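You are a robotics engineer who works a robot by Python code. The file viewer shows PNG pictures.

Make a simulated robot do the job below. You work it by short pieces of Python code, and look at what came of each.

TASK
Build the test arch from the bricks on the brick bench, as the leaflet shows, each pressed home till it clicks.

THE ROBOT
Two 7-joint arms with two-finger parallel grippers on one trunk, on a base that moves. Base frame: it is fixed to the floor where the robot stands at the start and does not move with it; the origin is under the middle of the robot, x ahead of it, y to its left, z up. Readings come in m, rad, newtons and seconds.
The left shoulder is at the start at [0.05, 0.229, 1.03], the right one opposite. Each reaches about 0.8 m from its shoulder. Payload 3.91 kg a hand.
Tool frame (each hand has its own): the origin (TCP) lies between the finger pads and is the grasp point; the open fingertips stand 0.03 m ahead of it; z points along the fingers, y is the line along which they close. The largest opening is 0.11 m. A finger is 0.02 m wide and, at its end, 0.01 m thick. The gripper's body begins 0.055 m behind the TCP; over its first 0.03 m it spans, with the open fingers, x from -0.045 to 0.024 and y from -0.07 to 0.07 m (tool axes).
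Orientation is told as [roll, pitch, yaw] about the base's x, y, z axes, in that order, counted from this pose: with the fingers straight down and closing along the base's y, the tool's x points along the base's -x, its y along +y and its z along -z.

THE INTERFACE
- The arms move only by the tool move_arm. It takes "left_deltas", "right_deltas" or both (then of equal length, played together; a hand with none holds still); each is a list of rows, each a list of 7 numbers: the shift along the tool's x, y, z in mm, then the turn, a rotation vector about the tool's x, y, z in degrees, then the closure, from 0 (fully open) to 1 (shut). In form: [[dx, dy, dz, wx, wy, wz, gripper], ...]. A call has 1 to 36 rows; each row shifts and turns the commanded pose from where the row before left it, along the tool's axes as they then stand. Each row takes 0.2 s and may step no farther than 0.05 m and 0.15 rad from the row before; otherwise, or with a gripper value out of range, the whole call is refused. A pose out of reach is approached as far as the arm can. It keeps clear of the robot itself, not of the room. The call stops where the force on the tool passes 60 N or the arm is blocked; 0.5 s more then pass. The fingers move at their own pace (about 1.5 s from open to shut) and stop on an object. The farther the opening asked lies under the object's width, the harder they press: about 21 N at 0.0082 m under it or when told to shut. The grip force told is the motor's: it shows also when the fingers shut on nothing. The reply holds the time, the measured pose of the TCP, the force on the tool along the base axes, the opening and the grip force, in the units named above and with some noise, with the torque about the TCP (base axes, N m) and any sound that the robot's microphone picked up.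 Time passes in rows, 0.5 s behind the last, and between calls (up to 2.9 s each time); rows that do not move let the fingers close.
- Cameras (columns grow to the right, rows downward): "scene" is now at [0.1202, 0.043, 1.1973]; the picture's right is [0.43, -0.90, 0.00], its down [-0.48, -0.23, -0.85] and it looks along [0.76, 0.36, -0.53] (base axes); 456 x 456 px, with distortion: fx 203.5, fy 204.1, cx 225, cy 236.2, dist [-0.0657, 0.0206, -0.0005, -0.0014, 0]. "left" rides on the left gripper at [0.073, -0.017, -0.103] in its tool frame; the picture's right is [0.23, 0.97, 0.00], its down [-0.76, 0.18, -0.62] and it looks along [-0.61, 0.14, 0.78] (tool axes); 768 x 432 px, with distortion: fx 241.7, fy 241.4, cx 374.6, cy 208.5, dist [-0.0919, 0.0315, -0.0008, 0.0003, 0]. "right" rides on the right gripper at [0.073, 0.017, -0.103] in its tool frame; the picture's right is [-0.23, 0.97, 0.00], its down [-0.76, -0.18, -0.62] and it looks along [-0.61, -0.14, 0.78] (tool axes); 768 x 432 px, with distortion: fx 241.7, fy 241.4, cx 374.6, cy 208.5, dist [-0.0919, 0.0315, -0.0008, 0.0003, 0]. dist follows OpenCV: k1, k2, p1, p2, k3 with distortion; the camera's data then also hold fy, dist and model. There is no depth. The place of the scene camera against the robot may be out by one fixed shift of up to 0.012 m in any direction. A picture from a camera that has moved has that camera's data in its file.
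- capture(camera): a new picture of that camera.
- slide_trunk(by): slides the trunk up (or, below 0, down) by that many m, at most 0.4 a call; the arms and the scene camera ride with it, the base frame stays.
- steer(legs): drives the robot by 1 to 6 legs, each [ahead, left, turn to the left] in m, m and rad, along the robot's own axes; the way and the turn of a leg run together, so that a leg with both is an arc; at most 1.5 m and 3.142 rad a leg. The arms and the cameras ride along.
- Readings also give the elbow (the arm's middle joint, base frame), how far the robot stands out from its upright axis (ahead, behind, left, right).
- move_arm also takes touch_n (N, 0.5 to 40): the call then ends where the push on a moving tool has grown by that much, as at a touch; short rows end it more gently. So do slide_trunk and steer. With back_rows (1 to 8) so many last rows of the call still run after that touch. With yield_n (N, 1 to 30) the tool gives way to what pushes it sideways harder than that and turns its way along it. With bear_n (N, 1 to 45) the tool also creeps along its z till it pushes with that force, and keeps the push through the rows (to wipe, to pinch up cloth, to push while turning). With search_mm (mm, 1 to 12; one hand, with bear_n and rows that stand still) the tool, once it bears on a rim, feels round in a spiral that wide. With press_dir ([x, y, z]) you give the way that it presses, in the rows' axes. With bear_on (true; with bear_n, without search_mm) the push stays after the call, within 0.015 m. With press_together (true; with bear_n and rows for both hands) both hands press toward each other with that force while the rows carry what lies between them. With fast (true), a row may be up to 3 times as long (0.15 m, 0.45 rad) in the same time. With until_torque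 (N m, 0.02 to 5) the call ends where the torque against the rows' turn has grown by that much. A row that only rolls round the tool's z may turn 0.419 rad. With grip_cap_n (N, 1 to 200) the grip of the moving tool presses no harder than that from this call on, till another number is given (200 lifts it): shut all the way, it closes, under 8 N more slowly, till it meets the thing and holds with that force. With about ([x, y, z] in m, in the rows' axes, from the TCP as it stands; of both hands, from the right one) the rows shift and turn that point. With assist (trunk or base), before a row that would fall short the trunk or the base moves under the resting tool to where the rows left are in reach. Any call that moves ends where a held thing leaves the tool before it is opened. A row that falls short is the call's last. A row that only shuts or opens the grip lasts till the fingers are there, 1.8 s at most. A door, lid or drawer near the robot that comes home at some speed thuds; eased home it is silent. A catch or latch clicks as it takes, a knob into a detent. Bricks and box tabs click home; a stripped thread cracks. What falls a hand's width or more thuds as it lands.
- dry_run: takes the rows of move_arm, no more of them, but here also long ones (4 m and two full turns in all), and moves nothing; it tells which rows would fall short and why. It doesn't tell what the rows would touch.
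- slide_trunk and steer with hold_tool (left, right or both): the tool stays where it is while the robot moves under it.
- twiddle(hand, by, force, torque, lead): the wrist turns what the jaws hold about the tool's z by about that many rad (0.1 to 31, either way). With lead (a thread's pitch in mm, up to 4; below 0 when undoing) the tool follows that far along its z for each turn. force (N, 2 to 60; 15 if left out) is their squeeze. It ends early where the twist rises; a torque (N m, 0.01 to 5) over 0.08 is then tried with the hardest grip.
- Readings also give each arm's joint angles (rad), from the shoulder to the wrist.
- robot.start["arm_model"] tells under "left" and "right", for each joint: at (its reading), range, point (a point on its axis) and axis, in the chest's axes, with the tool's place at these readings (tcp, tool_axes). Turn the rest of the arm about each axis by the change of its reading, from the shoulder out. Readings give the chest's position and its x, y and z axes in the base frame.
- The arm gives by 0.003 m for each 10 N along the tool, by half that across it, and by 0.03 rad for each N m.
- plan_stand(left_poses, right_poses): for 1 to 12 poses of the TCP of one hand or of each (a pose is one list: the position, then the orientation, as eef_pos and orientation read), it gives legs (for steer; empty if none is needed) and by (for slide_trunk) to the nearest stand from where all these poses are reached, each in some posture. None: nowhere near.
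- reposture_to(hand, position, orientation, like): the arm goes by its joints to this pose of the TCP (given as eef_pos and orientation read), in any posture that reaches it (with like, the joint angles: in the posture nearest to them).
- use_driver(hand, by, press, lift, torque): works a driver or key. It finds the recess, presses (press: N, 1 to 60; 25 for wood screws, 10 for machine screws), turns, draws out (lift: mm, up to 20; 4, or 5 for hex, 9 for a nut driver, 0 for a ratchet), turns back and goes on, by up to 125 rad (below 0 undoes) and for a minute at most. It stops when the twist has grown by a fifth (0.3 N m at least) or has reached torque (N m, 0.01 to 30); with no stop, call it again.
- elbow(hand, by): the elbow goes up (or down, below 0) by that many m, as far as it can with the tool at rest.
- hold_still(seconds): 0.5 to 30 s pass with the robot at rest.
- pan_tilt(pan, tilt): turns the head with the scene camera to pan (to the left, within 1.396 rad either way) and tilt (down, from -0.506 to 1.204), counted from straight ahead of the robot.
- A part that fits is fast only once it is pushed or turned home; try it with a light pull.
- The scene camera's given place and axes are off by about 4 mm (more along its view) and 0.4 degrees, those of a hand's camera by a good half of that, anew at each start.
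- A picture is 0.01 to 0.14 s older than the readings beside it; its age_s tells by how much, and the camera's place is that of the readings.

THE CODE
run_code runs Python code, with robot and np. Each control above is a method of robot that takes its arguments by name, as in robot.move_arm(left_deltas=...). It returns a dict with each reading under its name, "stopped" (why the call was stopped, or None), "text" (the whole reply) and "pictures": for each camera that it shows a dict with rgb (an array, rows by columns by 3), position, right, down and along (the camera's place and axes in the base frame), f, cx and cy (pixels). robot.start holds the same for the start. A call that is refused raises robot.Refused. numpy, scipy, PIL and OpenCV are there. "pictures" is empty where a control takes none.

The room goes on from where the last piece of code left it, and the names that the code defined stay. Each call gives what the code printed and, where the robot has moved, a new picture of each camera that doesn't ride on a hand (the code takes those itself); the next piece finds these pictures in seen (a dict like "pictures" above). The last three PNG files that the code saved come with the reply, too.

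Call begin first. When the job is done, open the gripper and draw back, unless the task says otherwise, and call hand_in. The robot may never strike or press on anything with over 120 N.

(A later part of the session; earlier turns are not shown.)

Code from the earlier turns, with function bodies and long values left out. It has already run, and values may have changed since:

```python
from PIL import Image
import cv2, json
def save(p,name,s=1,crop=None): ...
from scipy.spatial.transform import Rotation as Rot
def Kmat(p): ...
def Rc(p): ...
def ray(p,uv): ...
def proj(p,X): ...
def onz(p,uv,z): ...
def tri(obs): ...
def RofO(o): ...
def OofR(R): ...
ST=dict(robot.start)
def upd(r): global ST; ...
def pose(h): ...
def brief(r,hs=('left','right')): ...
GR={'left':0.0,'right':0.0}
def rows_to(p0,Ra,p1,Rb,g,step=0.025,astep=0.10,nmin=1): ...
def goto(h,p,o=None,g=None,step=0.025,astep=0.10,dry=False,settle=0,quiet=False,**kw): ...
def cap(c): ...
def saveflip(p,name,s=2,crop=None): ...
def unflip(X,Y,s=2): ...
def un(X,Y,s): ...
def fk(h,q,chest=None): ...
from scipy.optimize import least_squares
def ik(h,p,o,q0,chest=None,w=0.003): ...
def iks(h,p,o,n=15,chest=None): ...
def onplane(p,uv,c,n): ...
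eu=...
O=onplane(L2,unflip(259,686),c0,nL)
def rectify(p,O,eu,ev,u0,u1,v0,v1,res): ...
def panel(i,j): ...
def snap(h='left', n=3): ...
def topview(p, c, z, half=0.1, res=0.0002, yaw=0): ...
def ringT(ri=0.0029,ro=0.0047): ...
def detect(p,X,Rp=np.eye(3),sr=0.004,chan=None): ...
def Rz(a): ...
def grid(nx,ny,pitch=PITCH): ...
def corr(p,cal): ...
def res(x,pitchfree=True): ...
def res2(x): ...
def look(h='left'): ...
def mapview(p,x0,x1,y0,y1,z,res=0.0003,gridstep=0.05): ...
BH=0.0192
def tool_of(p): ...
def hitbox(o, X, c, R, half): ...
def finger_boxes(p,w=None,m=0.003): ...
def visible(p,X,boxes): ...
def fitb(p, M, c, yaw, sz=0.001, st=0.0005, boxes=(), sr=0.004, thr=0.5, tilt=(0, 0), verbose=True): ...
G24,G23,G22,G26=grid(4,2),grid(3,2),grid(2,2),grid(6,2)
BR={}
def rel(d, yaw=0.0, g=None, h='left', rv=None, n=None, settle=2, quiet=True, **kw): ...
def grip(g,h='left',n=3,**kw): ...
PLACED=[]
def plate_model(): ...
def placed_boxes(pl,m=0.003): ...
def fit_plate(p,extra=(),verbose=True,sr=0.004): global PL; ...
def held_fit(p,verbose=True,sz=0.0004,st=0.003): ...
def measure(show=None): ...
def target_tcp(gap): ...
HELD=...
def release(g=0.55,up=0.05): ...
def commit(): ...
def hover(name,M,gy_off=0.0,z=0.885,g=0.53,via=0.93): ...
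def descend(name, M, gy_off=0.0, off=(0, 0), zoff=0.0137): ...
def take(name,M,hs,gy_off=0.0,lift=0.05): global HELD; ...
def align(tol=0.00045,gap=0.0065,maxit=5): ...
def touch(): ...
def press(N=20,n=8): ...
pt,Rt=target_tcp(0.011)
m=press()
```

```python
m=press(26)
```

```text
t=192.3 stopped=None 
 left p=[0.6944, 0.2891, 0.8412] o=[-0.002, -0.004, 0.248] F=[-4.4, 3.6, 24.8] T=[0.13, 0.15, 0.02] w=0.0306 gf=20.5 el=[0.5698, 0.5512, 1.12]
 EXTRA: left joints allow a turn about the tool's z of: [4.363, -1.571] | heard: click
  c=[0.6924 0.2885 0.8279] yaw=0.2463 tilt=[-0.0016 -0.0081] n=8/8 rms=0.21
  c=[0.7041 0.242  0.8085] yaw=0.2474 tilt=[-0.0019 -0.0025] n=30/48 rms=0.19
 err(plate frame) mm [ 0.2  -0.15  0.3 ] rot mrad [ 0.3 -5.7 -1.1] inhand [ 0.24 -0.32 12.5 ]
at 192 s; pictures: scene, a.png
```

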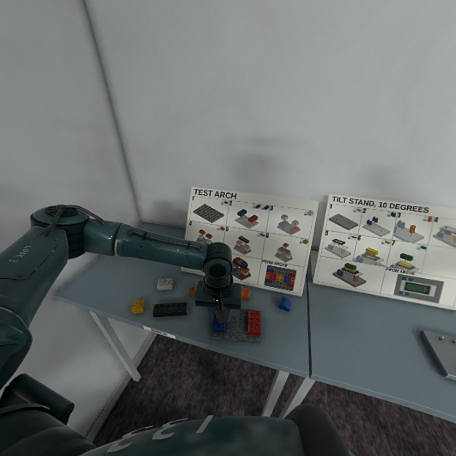

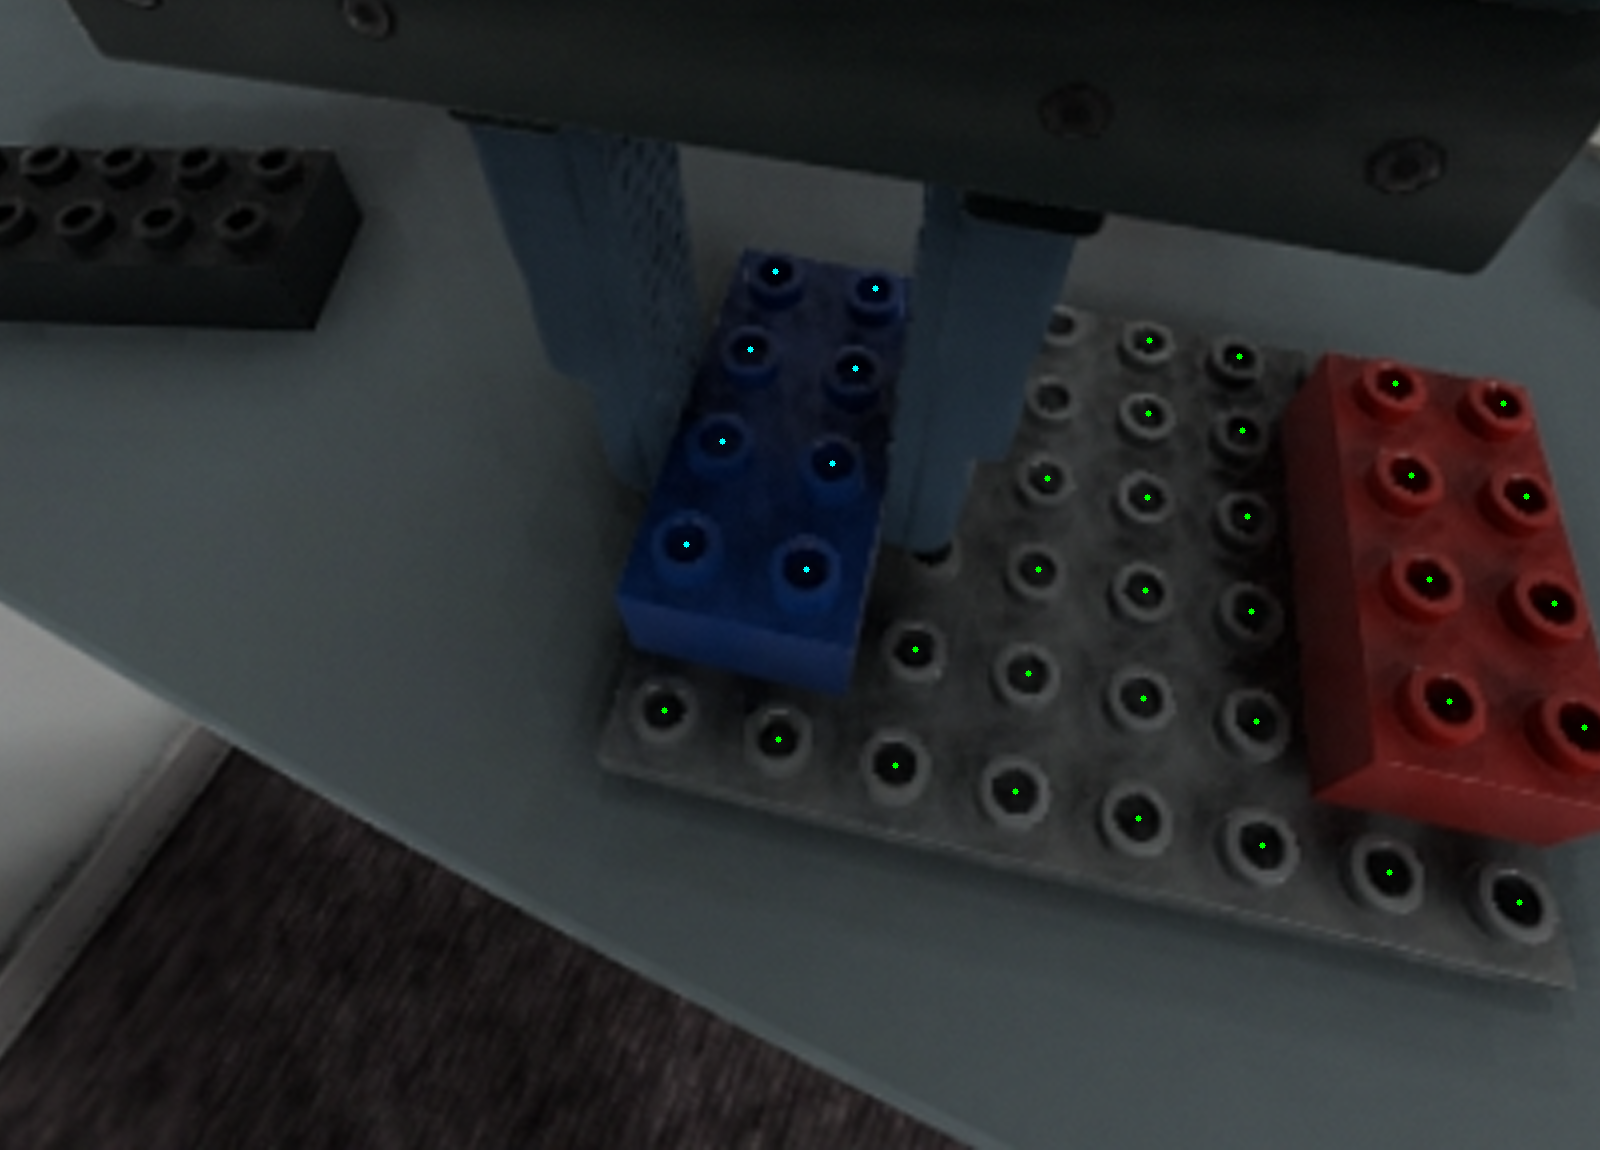

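```python
release();commit()
goto('left',[0.71,0.243,0.91],[0,0,0.246],g=0.0,settle=3,quiet=True)
p=look();pl=fit_plate(p);PL=pl
def check(p,pl):
    M=plate_model()
    for n,c,l,hs,s in PLACED:
        X=s+np.array([c[0],c[1],l*BH]);ok=np.array([np.any(np.linalg.norm(M-x,axis=1)<1e-6) for x in X])
        if ok.sum()<2: continue
        Xw=pl['c']+X[ok]@pl['R'].T;d=detect(p,Xw,pl['R']);vis=(d[:,2]>0.5)&visible(p,Xw,finger_boxes(p)+placed_boxes(pl))
        if vis.sum()==0: continue
        # height that fits best with x,y at their nominal place
        f=lambda h:(proj(p,Xw[vis]+h[0]*pl['R'][:,2])-d[vis,:2]).ravel()
        s_=least_squares(f,[0.],x_scale=1e-3);print(n,'n',vis.sum(),'height err mm %.2f rms px %.2f'%(s_.x[0]*1000,np.sqrt(np.mean(s_.fun**2))))
check(p,pl);saveflip(p,'a.png',2)
```

```text
F [-4.08  2.84 25.12]
t=193.5 stopped=None 
 left p=[0.6947, 0.289, 0.8412] o=[-0.002, -0.004, 0.248] F=[0.2, 0.6, 11.6] T=[0.05, 0.01, 0.0] w=0.0306 gf=21.2 el=[0.5698, 0.5512, 1.12]
 EXTRA: left joints allow a turn about the tool's z of: [4.363, -1.571]
t=195.1 stopped=None 
 left p=[0.6946, 0.2891, 0.8417] o=[-0.002, -0.004, 0.248] F=[-0.5, 0.2, 0.1] T=[0.02, -0.02, 0.0] w=0.0494 gf=0.0 el=[0.5709, 0.555, 1.1195]
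 EXTRA: left joints allow a turn about the tool's z of: [4.363, -1.571]
  c=[0.7055 0.2417 0.8081] yaw=0.2444 tilt=[-0.0048  0.0008] n=44/48 rms=0.20
red n 8 height err mm 0.04 rms px 0.14
blue n 8 height err mm 0.14 rms px 0.08
at 198 s; pictures: scene, a.png
```

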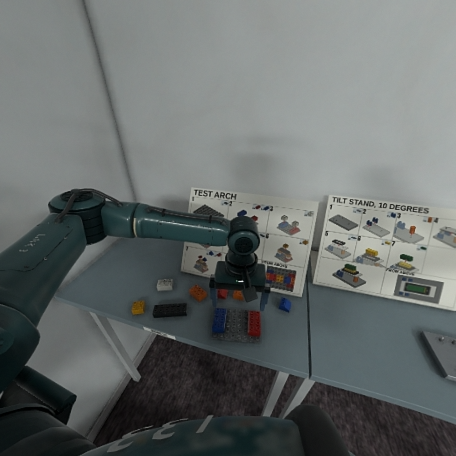

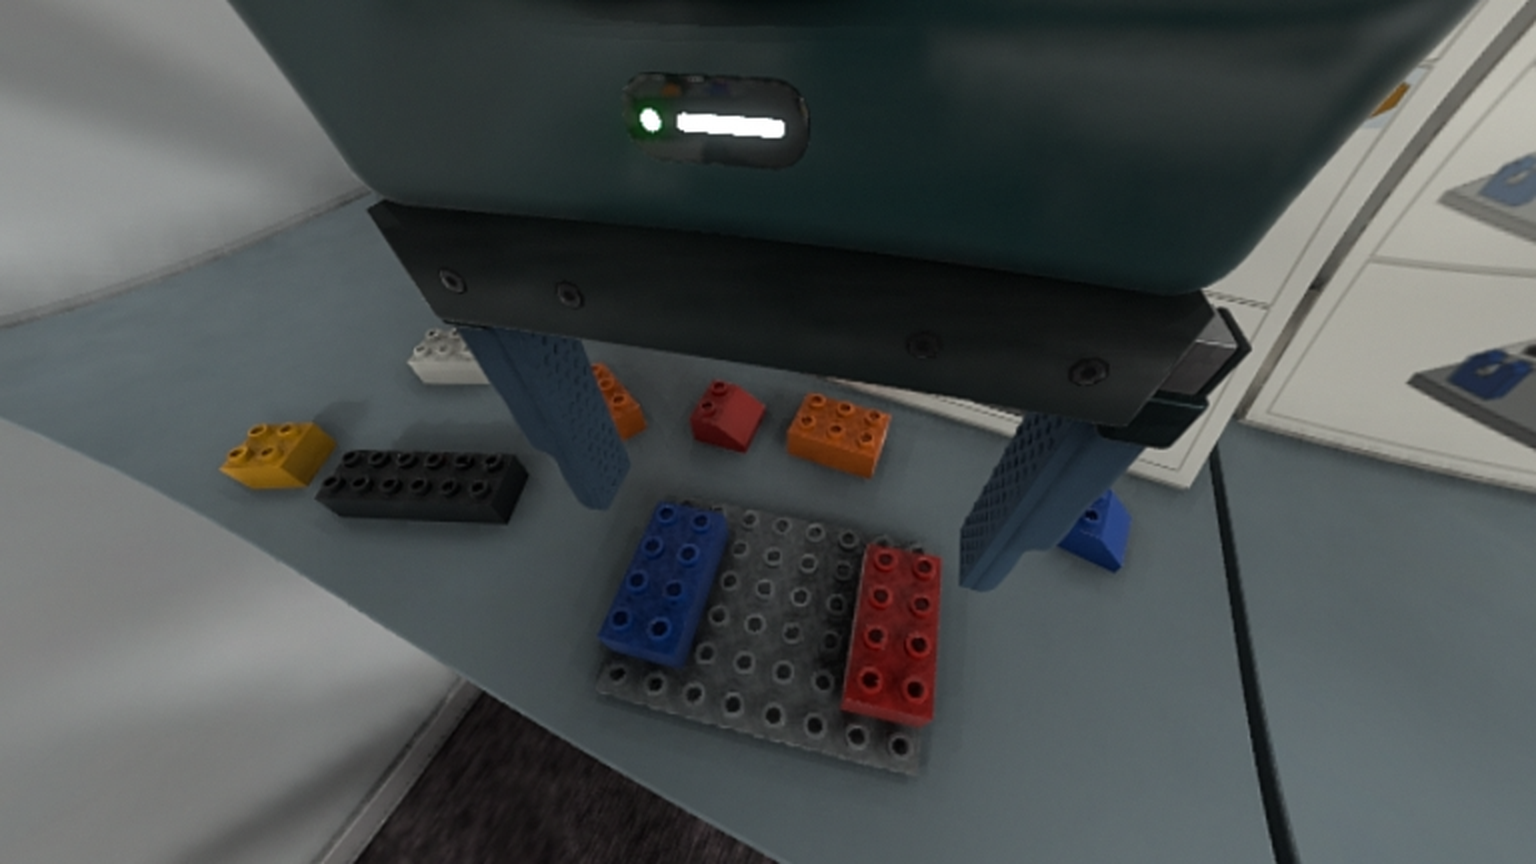

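```python
ya=0.073
eu2=np.array([np.sin(ya),-np.cos(ya),0]);fw=np.array([np.cos(ya),np.sin(ya),0])
ev2=0.449*fw+np.array([0,0,0.8935]);n2=np.cross(eu2,ev2);print(n2)
O2=O+0.007*eu
Rf=np.stack([eu2,np.cross(-n2,eu2),-n2],1);print(Rf,OofR(Rf),np.linalg.det(Rf))
Redge=O2+0.42*eu2+0.18*ev2;print(Redge)
goto('left',[0.76,0.22,1.02],[0,-0.8,0.1],quiet=True);brief(ST,('left',))
q=np.array(ST['left_joint angles']);print(q)
for p in [Redge+0.03*eu2+0.06*n2,Redge+0.03*eu2,Redge-0.15*eu2,Redge-0.30*eu2,Redge-0.42*eu2,Redge-0.74*eu2]:
    qq,e,m=ik('left',p,Rf,q);print(p,np.round(qq,2),round(e,4),round(m,2),fk('left',qq)[2][3])
goto('left',Redge+0.03*eu2+0.08*n2,Rf,dry=True)
```

```text
[-0.8911 -0.0652  0.449 ]
[[ 0.0729 -0.4478  0.8911]
 [-0.9973 -0.0327  0.0652]
 [ 0.     -0.8935 -0.449 ]] [-1.1051  0.      1.6438] 0.9999432499999996
[0.9469 0.0805 0.9668]
t=200.1 stopped=None 
 left p=[0.7596, 0.2209, 1.0196] o=[-0.005, -0.804, 0.105] F=[0.1, 0.0, 0.7] T=[-0.03, -0.01, 0.0] w=0.1098 gf=0.0 el=[0.5996, 0.5058, 1.2109]
 EXTRA: left joints allow a turn about the tool's z of: [5.236, -2.618]
[ 1.799  0.538 -1.803  2.129  0.878 -1.494  1.778]
[0.8956 0.0467 0.9938] [ 0.95 -0.21 -0.95  1.24 -0.29 -1.39  2.62] 0.0 0.19 [0.5794 0.2795 0.986 ]
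[0.9491 0.0506 0.9668] [ 1.04 -0.25 -0.96  0.93 -0.25 -1.17  2.69] 0.0 0.15 [0.5906 0.2683 1.0112]
[0.9359 0.2301 0.9668] [ 0.7   0.06 -0.54  1.51 -0.23 -1.17  2.22] 0.0 0.46 [0.5405 0.3687 0.9238]
[0.925  0.3797 0.9668] [ 0.55  0.24 -0.21  1.67  0.03 -1.1   1.9 ] 0.0 0.65 [0.5023 0.4307 0.9032]
[0.9163 0.4994 0.9668] [ 0.5   0.4   0.02  1.63  0.32 -1.02  1.65] 0.0 0.8 [0.4822 0.4814 0.9097]
[0.8929 0.8185 0.9668] [ 1.02  0.79  0.3   0.44  1.01 -0.89  0.51] 0.0 0.4 [0.5204 0.5845 1.0546]
every row is in reach
at 200 s; pictures: scene
```

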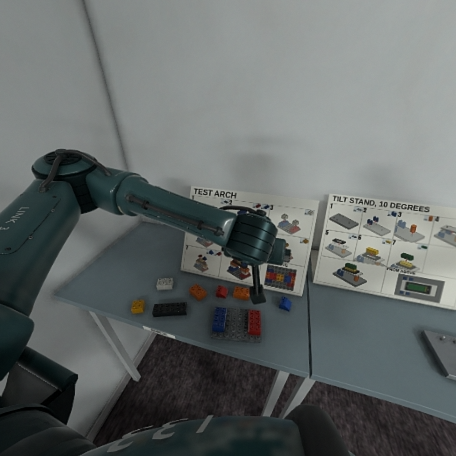

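```python
U,_,Vt=np.linalg.svd(Rf);Rf=U@Vt
goto('right',[0.56,-0.24,1.15],[0,0,0],quiet=True)
goto('left',Redge+0.03*eu2+0.08*n2,Rf,settle=2);print(ST['left_joint angles'])
p=look();F1=p
Image.fromarray(p['rgb']).resize((1536,864),Image.LANCZOS).rotate(90,expand=True).save('a.png')
def edgeview(p,Oo,name):
    im=rectify(p,Oo,eu2,ev2,0.2,0.5,-0.02,0.33,0.0004).copy()
    cv2.line(im,(int(0.22/0.0004),0),(int(0.22/0.0004),900),(0,255,0),1)
    for v in(0,0.125,0.235,0.297): cv2.line(im,(540,int((0.33-v)/0.0004)),(580,int((0.33-v)/0.0004)),(0,255,0),1)
    Image.fromarray(im).save(name)
edgeview(p,O2,'b.png')
```

```text
t=205.4 stopped=None 
 left p=[0.8773, 0.0458, 1.0028] o=[-1.103, 0.003, 1.642] F=[0.2, 0.8, 0.1] T=[-0.01, 0.02, -0.02] w=0.1098 gf=0.1 el=[0.6163, 0.3153, 1.0415]
 EXTRA: left joints allow a turn about the tool's z of: [5.585, -0.524]
[1.171, -0.08, -1.281, 1.337, 0.026, -1.494, 2.882]
at 205 s; pictures: scene, a.png, b.png
```

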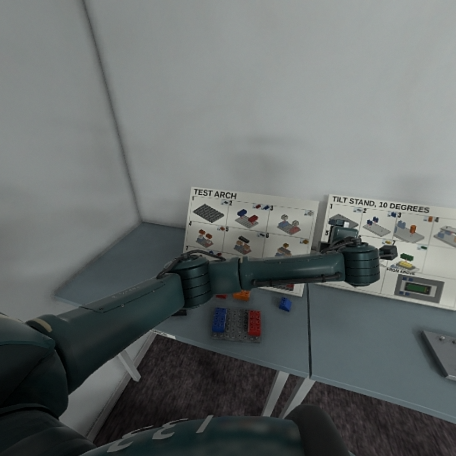

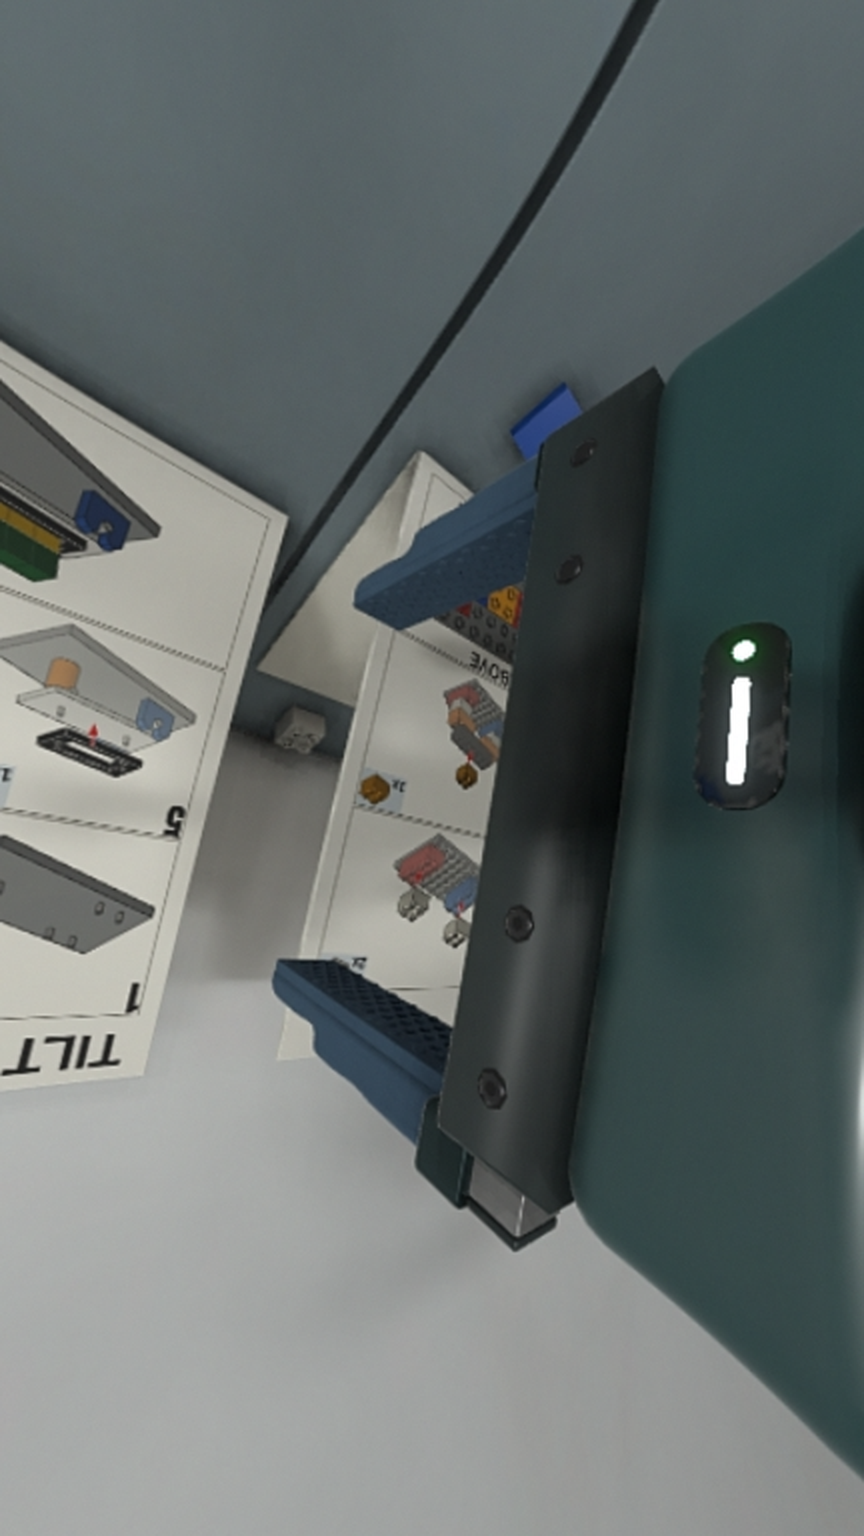

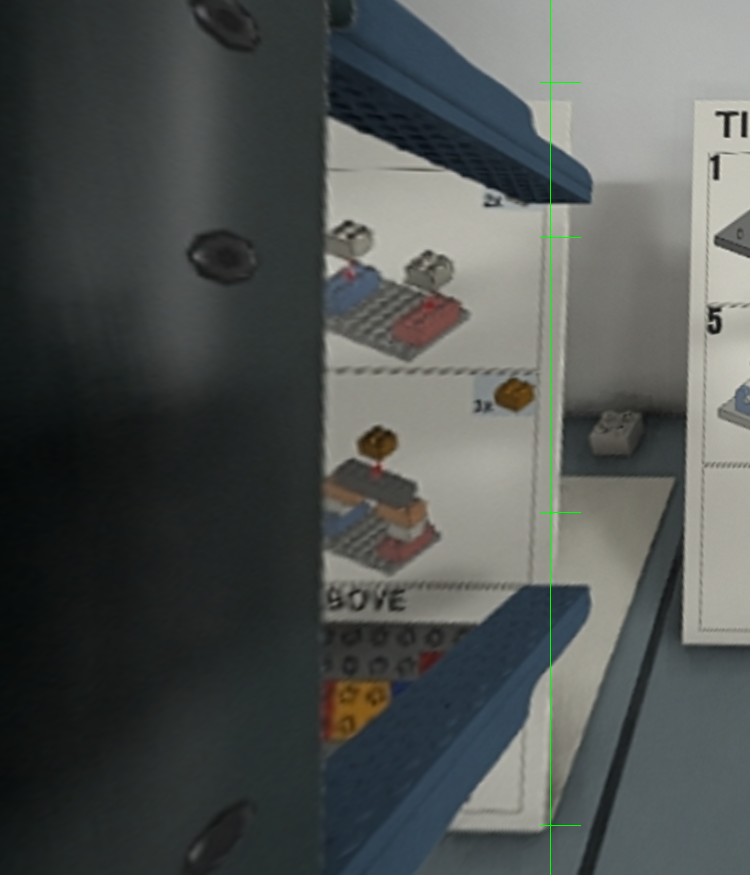

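```python
ev2=0.495*fw+np.array([0,0,0.869]);ev2/=np.linalg.norm(ev2);n2=np.cross(eu2,ev2)
Rf=np.stack([eu2,np.cross(-n2,eu2),-n2],1)
Redge=O2+0.42*eu2+0.17*ev2
goto('left',Redge+0.025*eu2+0.008*n2,Rf,step=0.008,touch_n=3,settle=1)
goto('left',Redge-0.04*eu2+0.008*n2,Rf,step=0.004,touch_n=6,settle=1)
p=look();edgeview(p,O2-0.05*eu2,'b.png');print(ST['left_joint angles'])
S5=cap('scene');save(S5,'a.png',5,(130,160,370,360))
```

```text
t=209.2 stopped=None 
 left p=[0.9453, 0.0561, 0.9557] o=[-1.053, -0.006, 1.643] F=[-1.0, -0.4, 0.1] T=[-0.01, 0.01, 0.01] w=0.1098 gf=0.0 el=[0.6033, 0.2874, 1.0274]
 EXTRA: left joints allow a turn about the tool's z of: [6.283, -0.524]
t=213.0 stopped=None 
 left p=[0.941, 0.1194, 0.9584] o=[-1.055, 0.002, 1.644] F=[0.6, -0.8, 0.4] T=[0.06, -0.01, -0.03] w=0.1098 gf=0.1 el=[0.605, 0.3514, 1.0076]
 EXTRA: left joints allow a turn about the tool's z of: [6.283, -0.698]
[1.061, 0.033, -1.112, 1.232, -0.005, -1.262, 2.723]
at 213 s; pictures: scene, b.png, a.png
```

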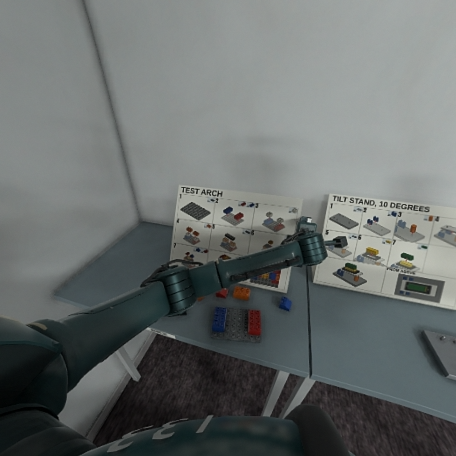

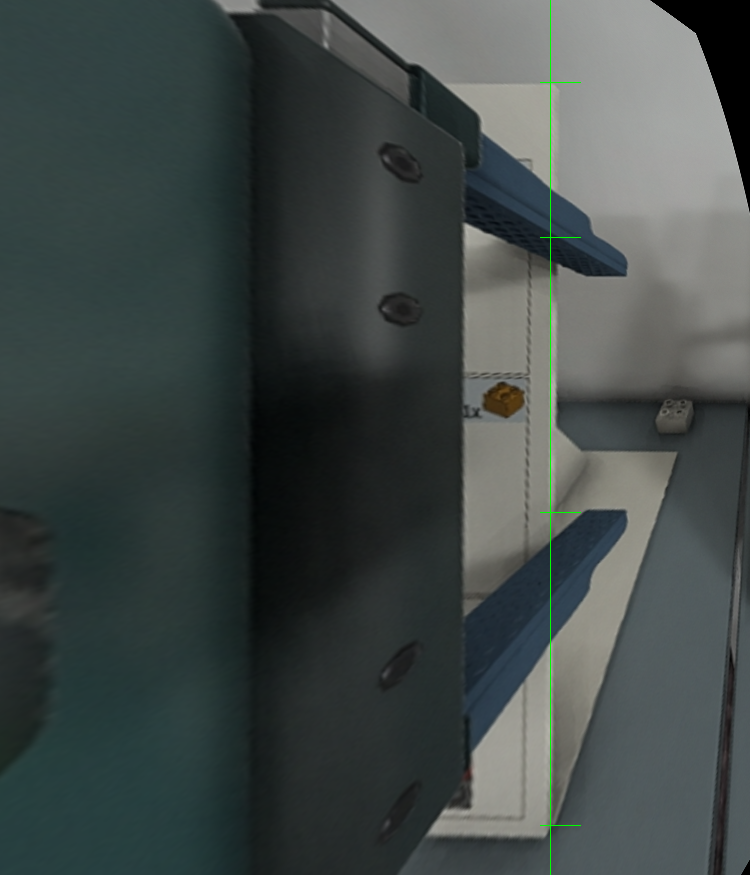

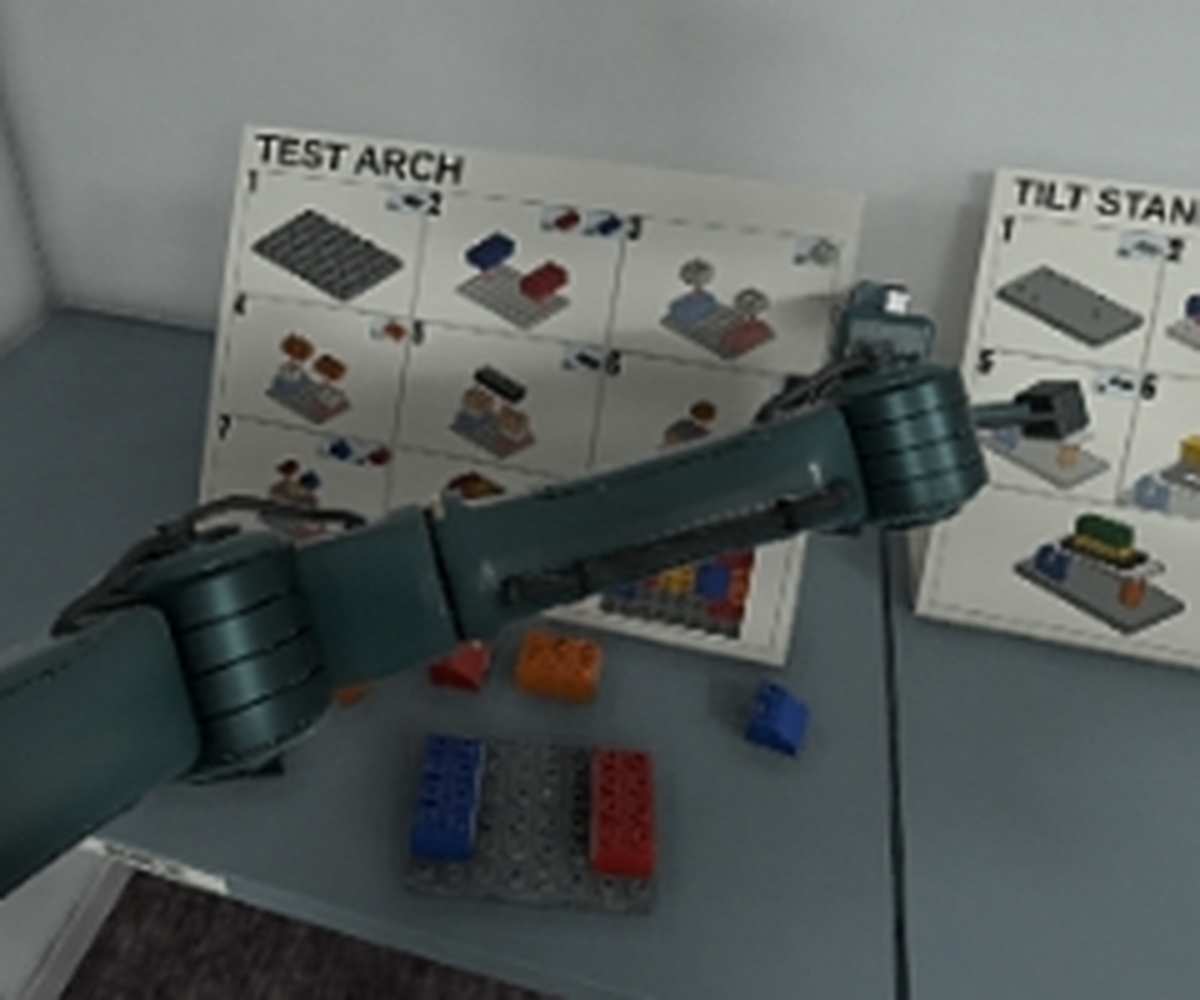

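```python
for sh in (0.13,0.21):
    goto('left',Redge-(sh-0.01)*eu2+0.008*n2,Rf,step=0.004,touch_n=6,settle=1)
    print(ST['left_joint angles'])
    if ST['stopped']: break
p=look();edgeview(p,O2-sh*eu2,'b.png')
S5=cap('scene');save(S5,'a.png',5,(100,150,340,350))
```

```text
t=217.6 stopped=None 
 left p=[0.934, 0.1991, 0.9589] o=[-1.054, -0.004, 1.643] F=[-0.5, -0.4, -0.2] T=[-0.03, -0.05, 0.0] w=0.1097 gf=0.1 el=[0.592, 0.4253, 0.9975]
 EXTRA: left joints allow a turn about the tool's z of: [6.283, -1.047]
[1.011, 0.265, -1.077, 1.454, 0.061, -1.257, 2.674]
t=222.2 stopped=None 
 left p=[0.9291, 0.2789, 0.9587] o=[-1.053, -0.005, 1.642] F=[0.0, 0.1, 0.4] T=[0.05, 0.03, -0.09] w=0.1098 gf=0.1 el=[0.566, 0.4831, 0.9989]
 EXTRA: left joints allow a turn about the tool's z of: [6.283, -1.396]
[0.958, 0.476, -1.012, 1.59, 0.143, -1.192, 2.615]
at 222 s; pictures: scene, b.png, a.png
```

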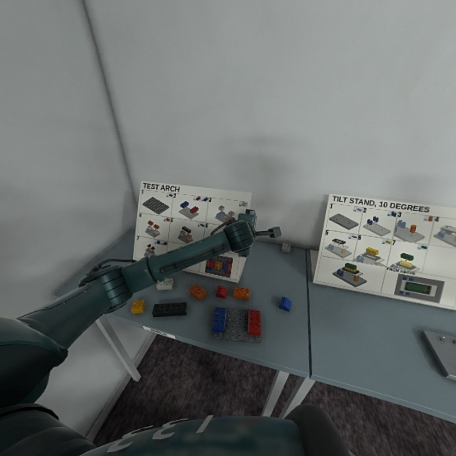

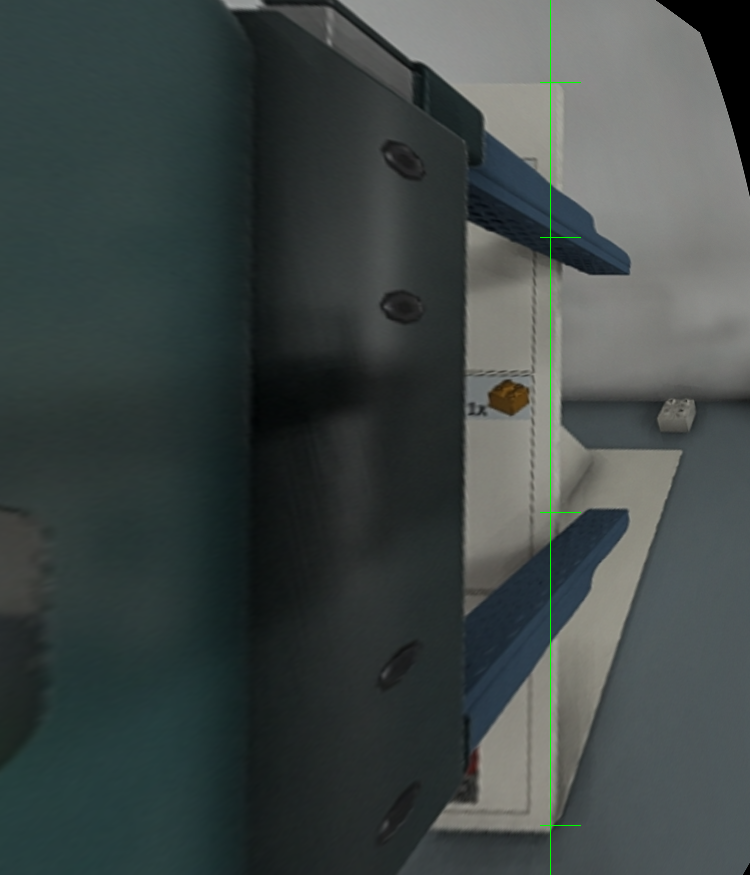

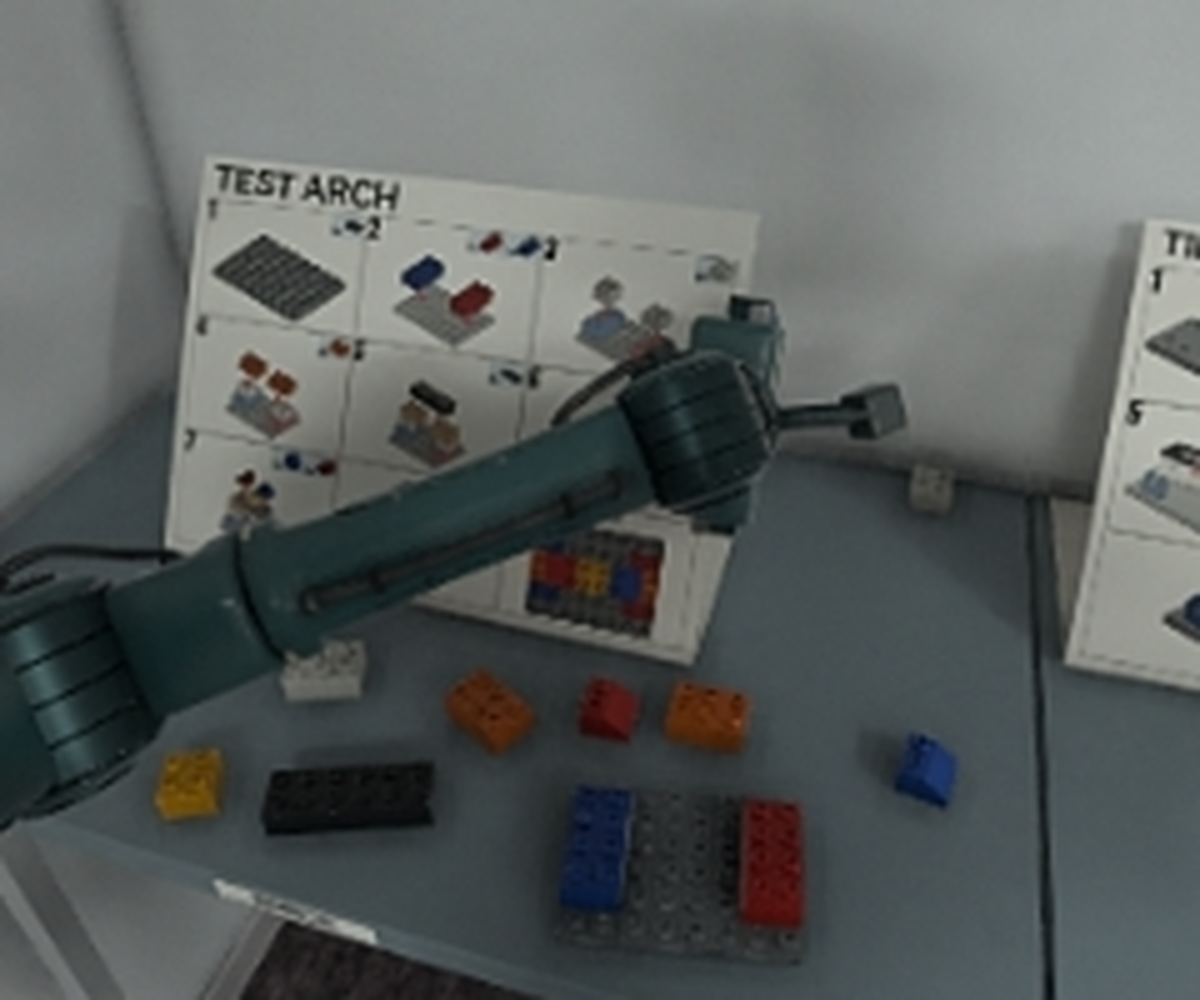

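```python
sh=0.315
goto('left',Redge-(sh-0.01)*eu2+0.008*n2,Rf,step=0.004,touch_n=6,settle=1)
p=look();edgeview(p,O2-sh*eu2,'b.png')
goto('left',Redge-(sh-0.04)*eu2+0.008*n2,Rf,quiet=True)
goto('left',Redge-(sh-0.08)*eu2+0.09*n2,Rf,quiet=True)
goto('left',[0.88,0.25,1.0],[0,-0.7,0.07],settle=2,astep=0.14);print(ST['left_joint angles'])
p=look();saveflip(p,'a.png',2);F2=p
```

```text
t=228.0 stopped=None 
 left p=[0.9214, 0.384, 0.9565] o=[-1.05, 0.005, 1.649] F=[-0.1, -0.6, 0.1] T=[-0.03, 0.01, 0.01] w=0.1098 gf=0.1 el=[0.5245, 0.5615, 1.0111]
 EXTRA: left joints allow a turn about the tool's z of: [6.283, -1.745]
t=233.0 stopped=None 
 left p=[0.8815, 0.2512, 0.9993] o=[-0.008, -0.703, 0.075] F=[-0.1, -0.2, 1.0] T=[-0.01, 0.01, 0.02] w=0.1098 gf=0.1 el=[0.6013, 0.4979, 1.1047]
 EXTRA: left joints allow a turn about the tool's z of: [4.538, -2.793]
[1.379, 0.522, -1.34, 1.641, 0.773, -1.421, 1.164]
at 233 s; pictures: scene, b.png, a.png
```

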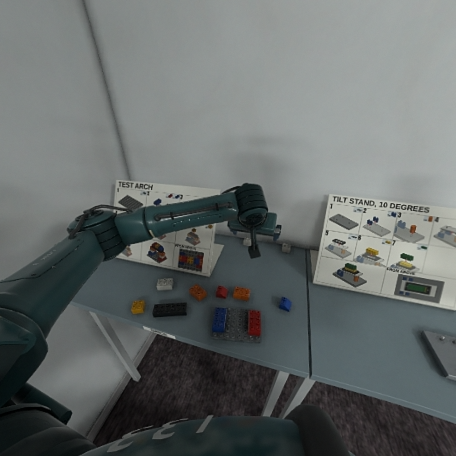

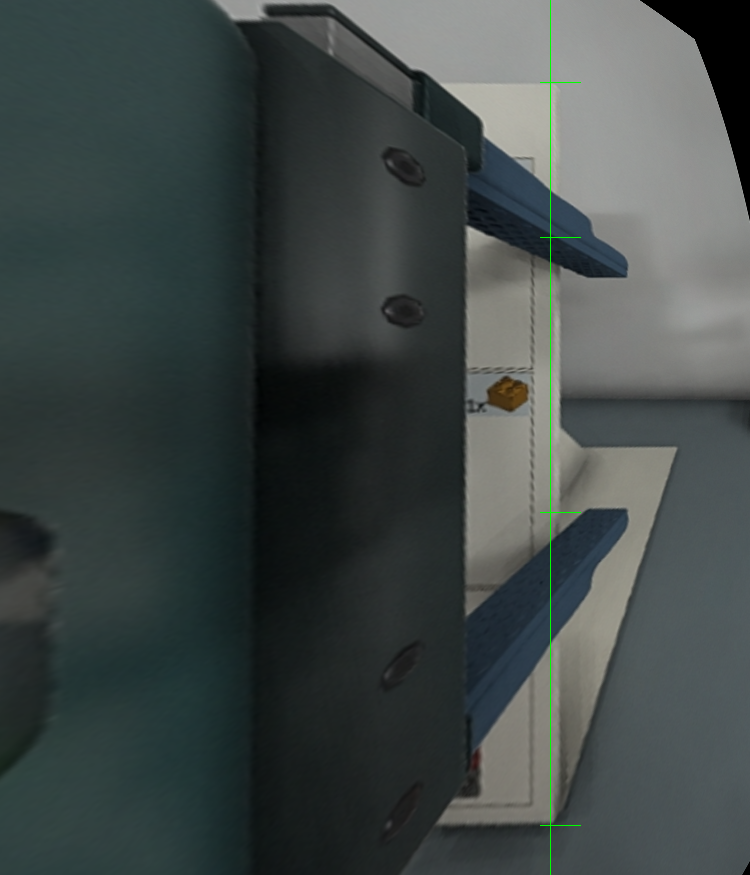

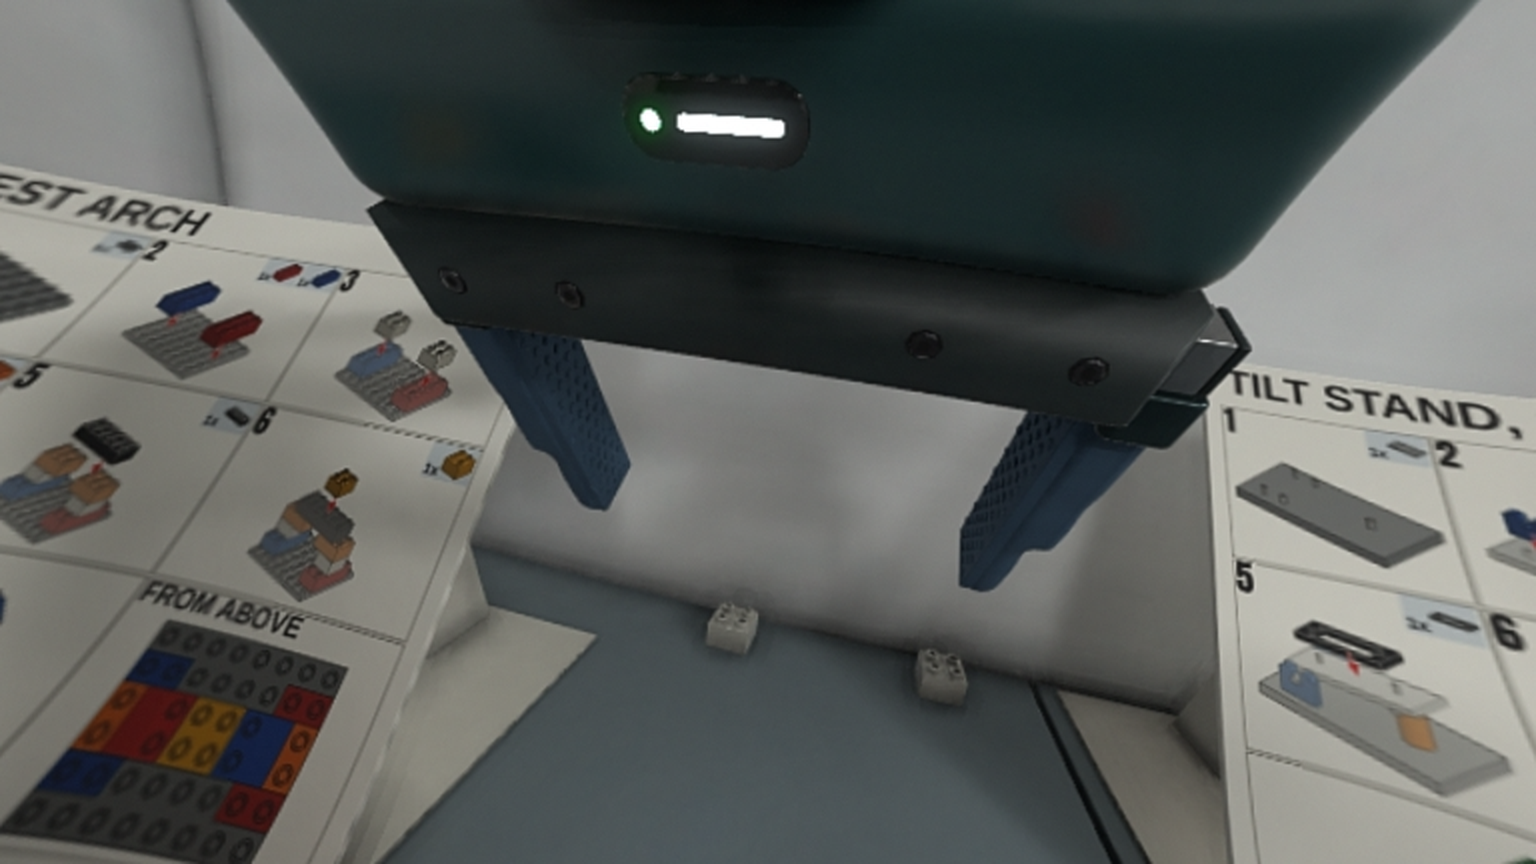

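```python
r=upd(robot.steer(legs=[[0.08,-0.12,0.0]],hold_tool='left'));brief(r);print(ST['chest position'],ST['stands out'])
q=np.array(ST['left_joint angles'])
for c in ([1.0864,0.3136],[1.0964,0.154]):
  for pit in(-0.6,-0.7,-0.8):
    R=RofO([0,pit,0.07]);tip=np.array([c[0]+0.006,c[1],0.811]);t=tip-0.03*R[:,2]
    qq,e,m=ik('left',t,R,q);pts=fk('left',qq)[2];print(pit,t,np.round(qq,2),round(e,4),round(m,2),pts[3],pts[5])
p=look();saveflip(p,'a.png',2)
```

```text
t=236.5 stopped=None 
 left p=[0.8813, 0.2473, 0.9996] o=[-0.008, -0.704, 0.077] F=[0.4, 0.0, -0.3] T=[-0.02, 0.0, -0.01] w=0.1098 gf=0.1 el=[0.5894, 0.4868, 1.1086]
 right p=[0.6411, -0.3593, 1.1508] o=[0.001, -0.001, 0.002] F=[0.0, -0.8, 0.0] T=[0.0, -0.01, 0.02] w=0.1101 gf=0.1 el=[0.4323, -0.5265, 1.2029]
[0.36, 0.0085, 1.151] [0.553, 0.295, 0.544, 0.6]
-0.6 [1.0755 0.3124 0.8358] [ 1.11  0.42 -1.02  0.73  0.84 -0.9   0.36] 0.0 0.69 [0.6737 0.3498 1.0311] [0.9685 0.3048 0.9926]
-0.7 [1.0731 0.3122 0.8339] [ 1.03  0.47 -0.97  0.86  0.72 -0.84  0.45] 0.0 0.82 [0.6586 0.3643 1.0146] [0.951  0.3036 0.9793]
-0.8 [1.0709 0.3121 0.8319] [ 0.95  0.5  -0.92  0.95  0.59 -0.76  0.54] 0.0 0.9 [0.6447 0.3728 0.999 ] [0.935  0.3024 0.9643]
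-0.6 [1.0855 0.1528 0.8358] [ 1.2   0.1  -1.22  0.56  0.77 -0.91  0.64] 0.0 0.5 [0.7021 0.2509 1.0461] [0.9785 0.1452 0.9926]
-0.7 [1.0831 0.1526 0.8339] [ 1.14  0.17 -1.2   0.72  0.61 -0.88  0.78] 0.0 0.57 [0.6936 0.2722 1.029 ] [0.961  0.144  0.9792]
-0.8 [1.0809 0.1525 0.8319] [ 1.08  0.21 -1.18  0.83  0.44 -0.84  0.89] 0.0 0.61 [0.6843 0.2847 1.013 ] [0.9449 0.1428 0.9642]
at 237 s; pictures: scene, a.png
```

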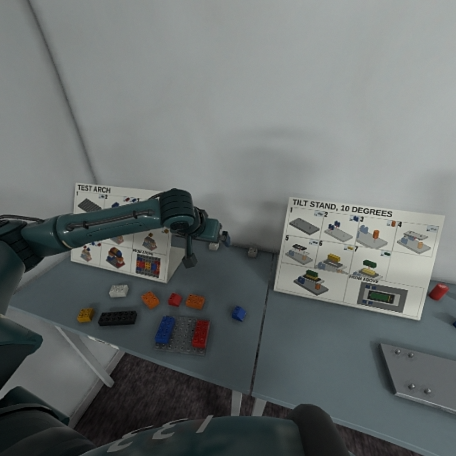

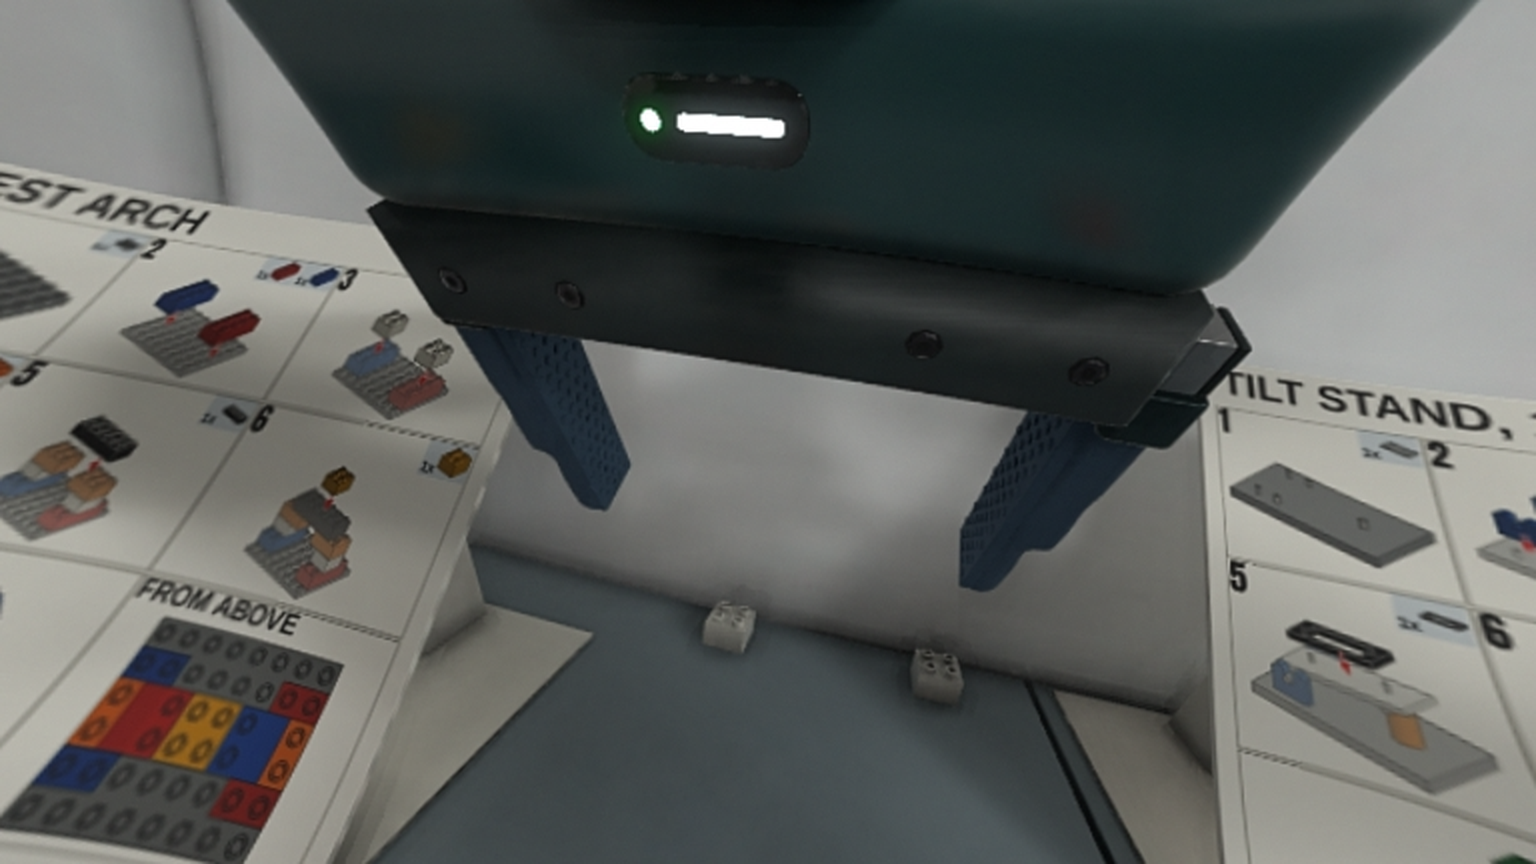

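```python
RW=RofO([0,-0.6,0.07])
def tilt_tcp(c,R): return np.array([c[0]+0.006,c[1],0.8115])-0.03*R[:,2]
t=tilt_tcp([1.0964,0.154],RW)
goto('left',[0.95,0.17,0.95],RW,g=0.5,quiet=True)
goto('left',t+[-0.03,0,0.045],RW,step=0.008,touch_n=3,settle=2)
p=look();saveflip(p,'a.png',2)
BR['w2']=fitb(p,G22,np.array([1.0964,0.154,0.8228]),0.07,sz=0.001,boxes=finger_boxes(p,m=0.0005),sr=0.005)
Image.fromarray(topview(p,(1.0964,0.154),0.8228,half=0.05,res=0.00015)).save('b.png')
```

```text
t=243.6 stopped=None 
 left p=[1.0552, 0.1532, 0.8819] o=[-0.004, -0.601, 0.077] F=[1.3, 0.0, 0.0] T=[-0.01, 0.02, 0.0] w=0.0549 gf=0.1 el=[0.6963, 0.3116, 1.0667]
 EXTRA: left joints allow a turn about the tool's z of: [4.014, -2.967]
  c=[1.0958 0.153  0.8225] yaw=0.0599 tilt=[ 0. -0.] n=4/4 rms=0.06
at 244 s; pictures: scene, a.png, b.png
```

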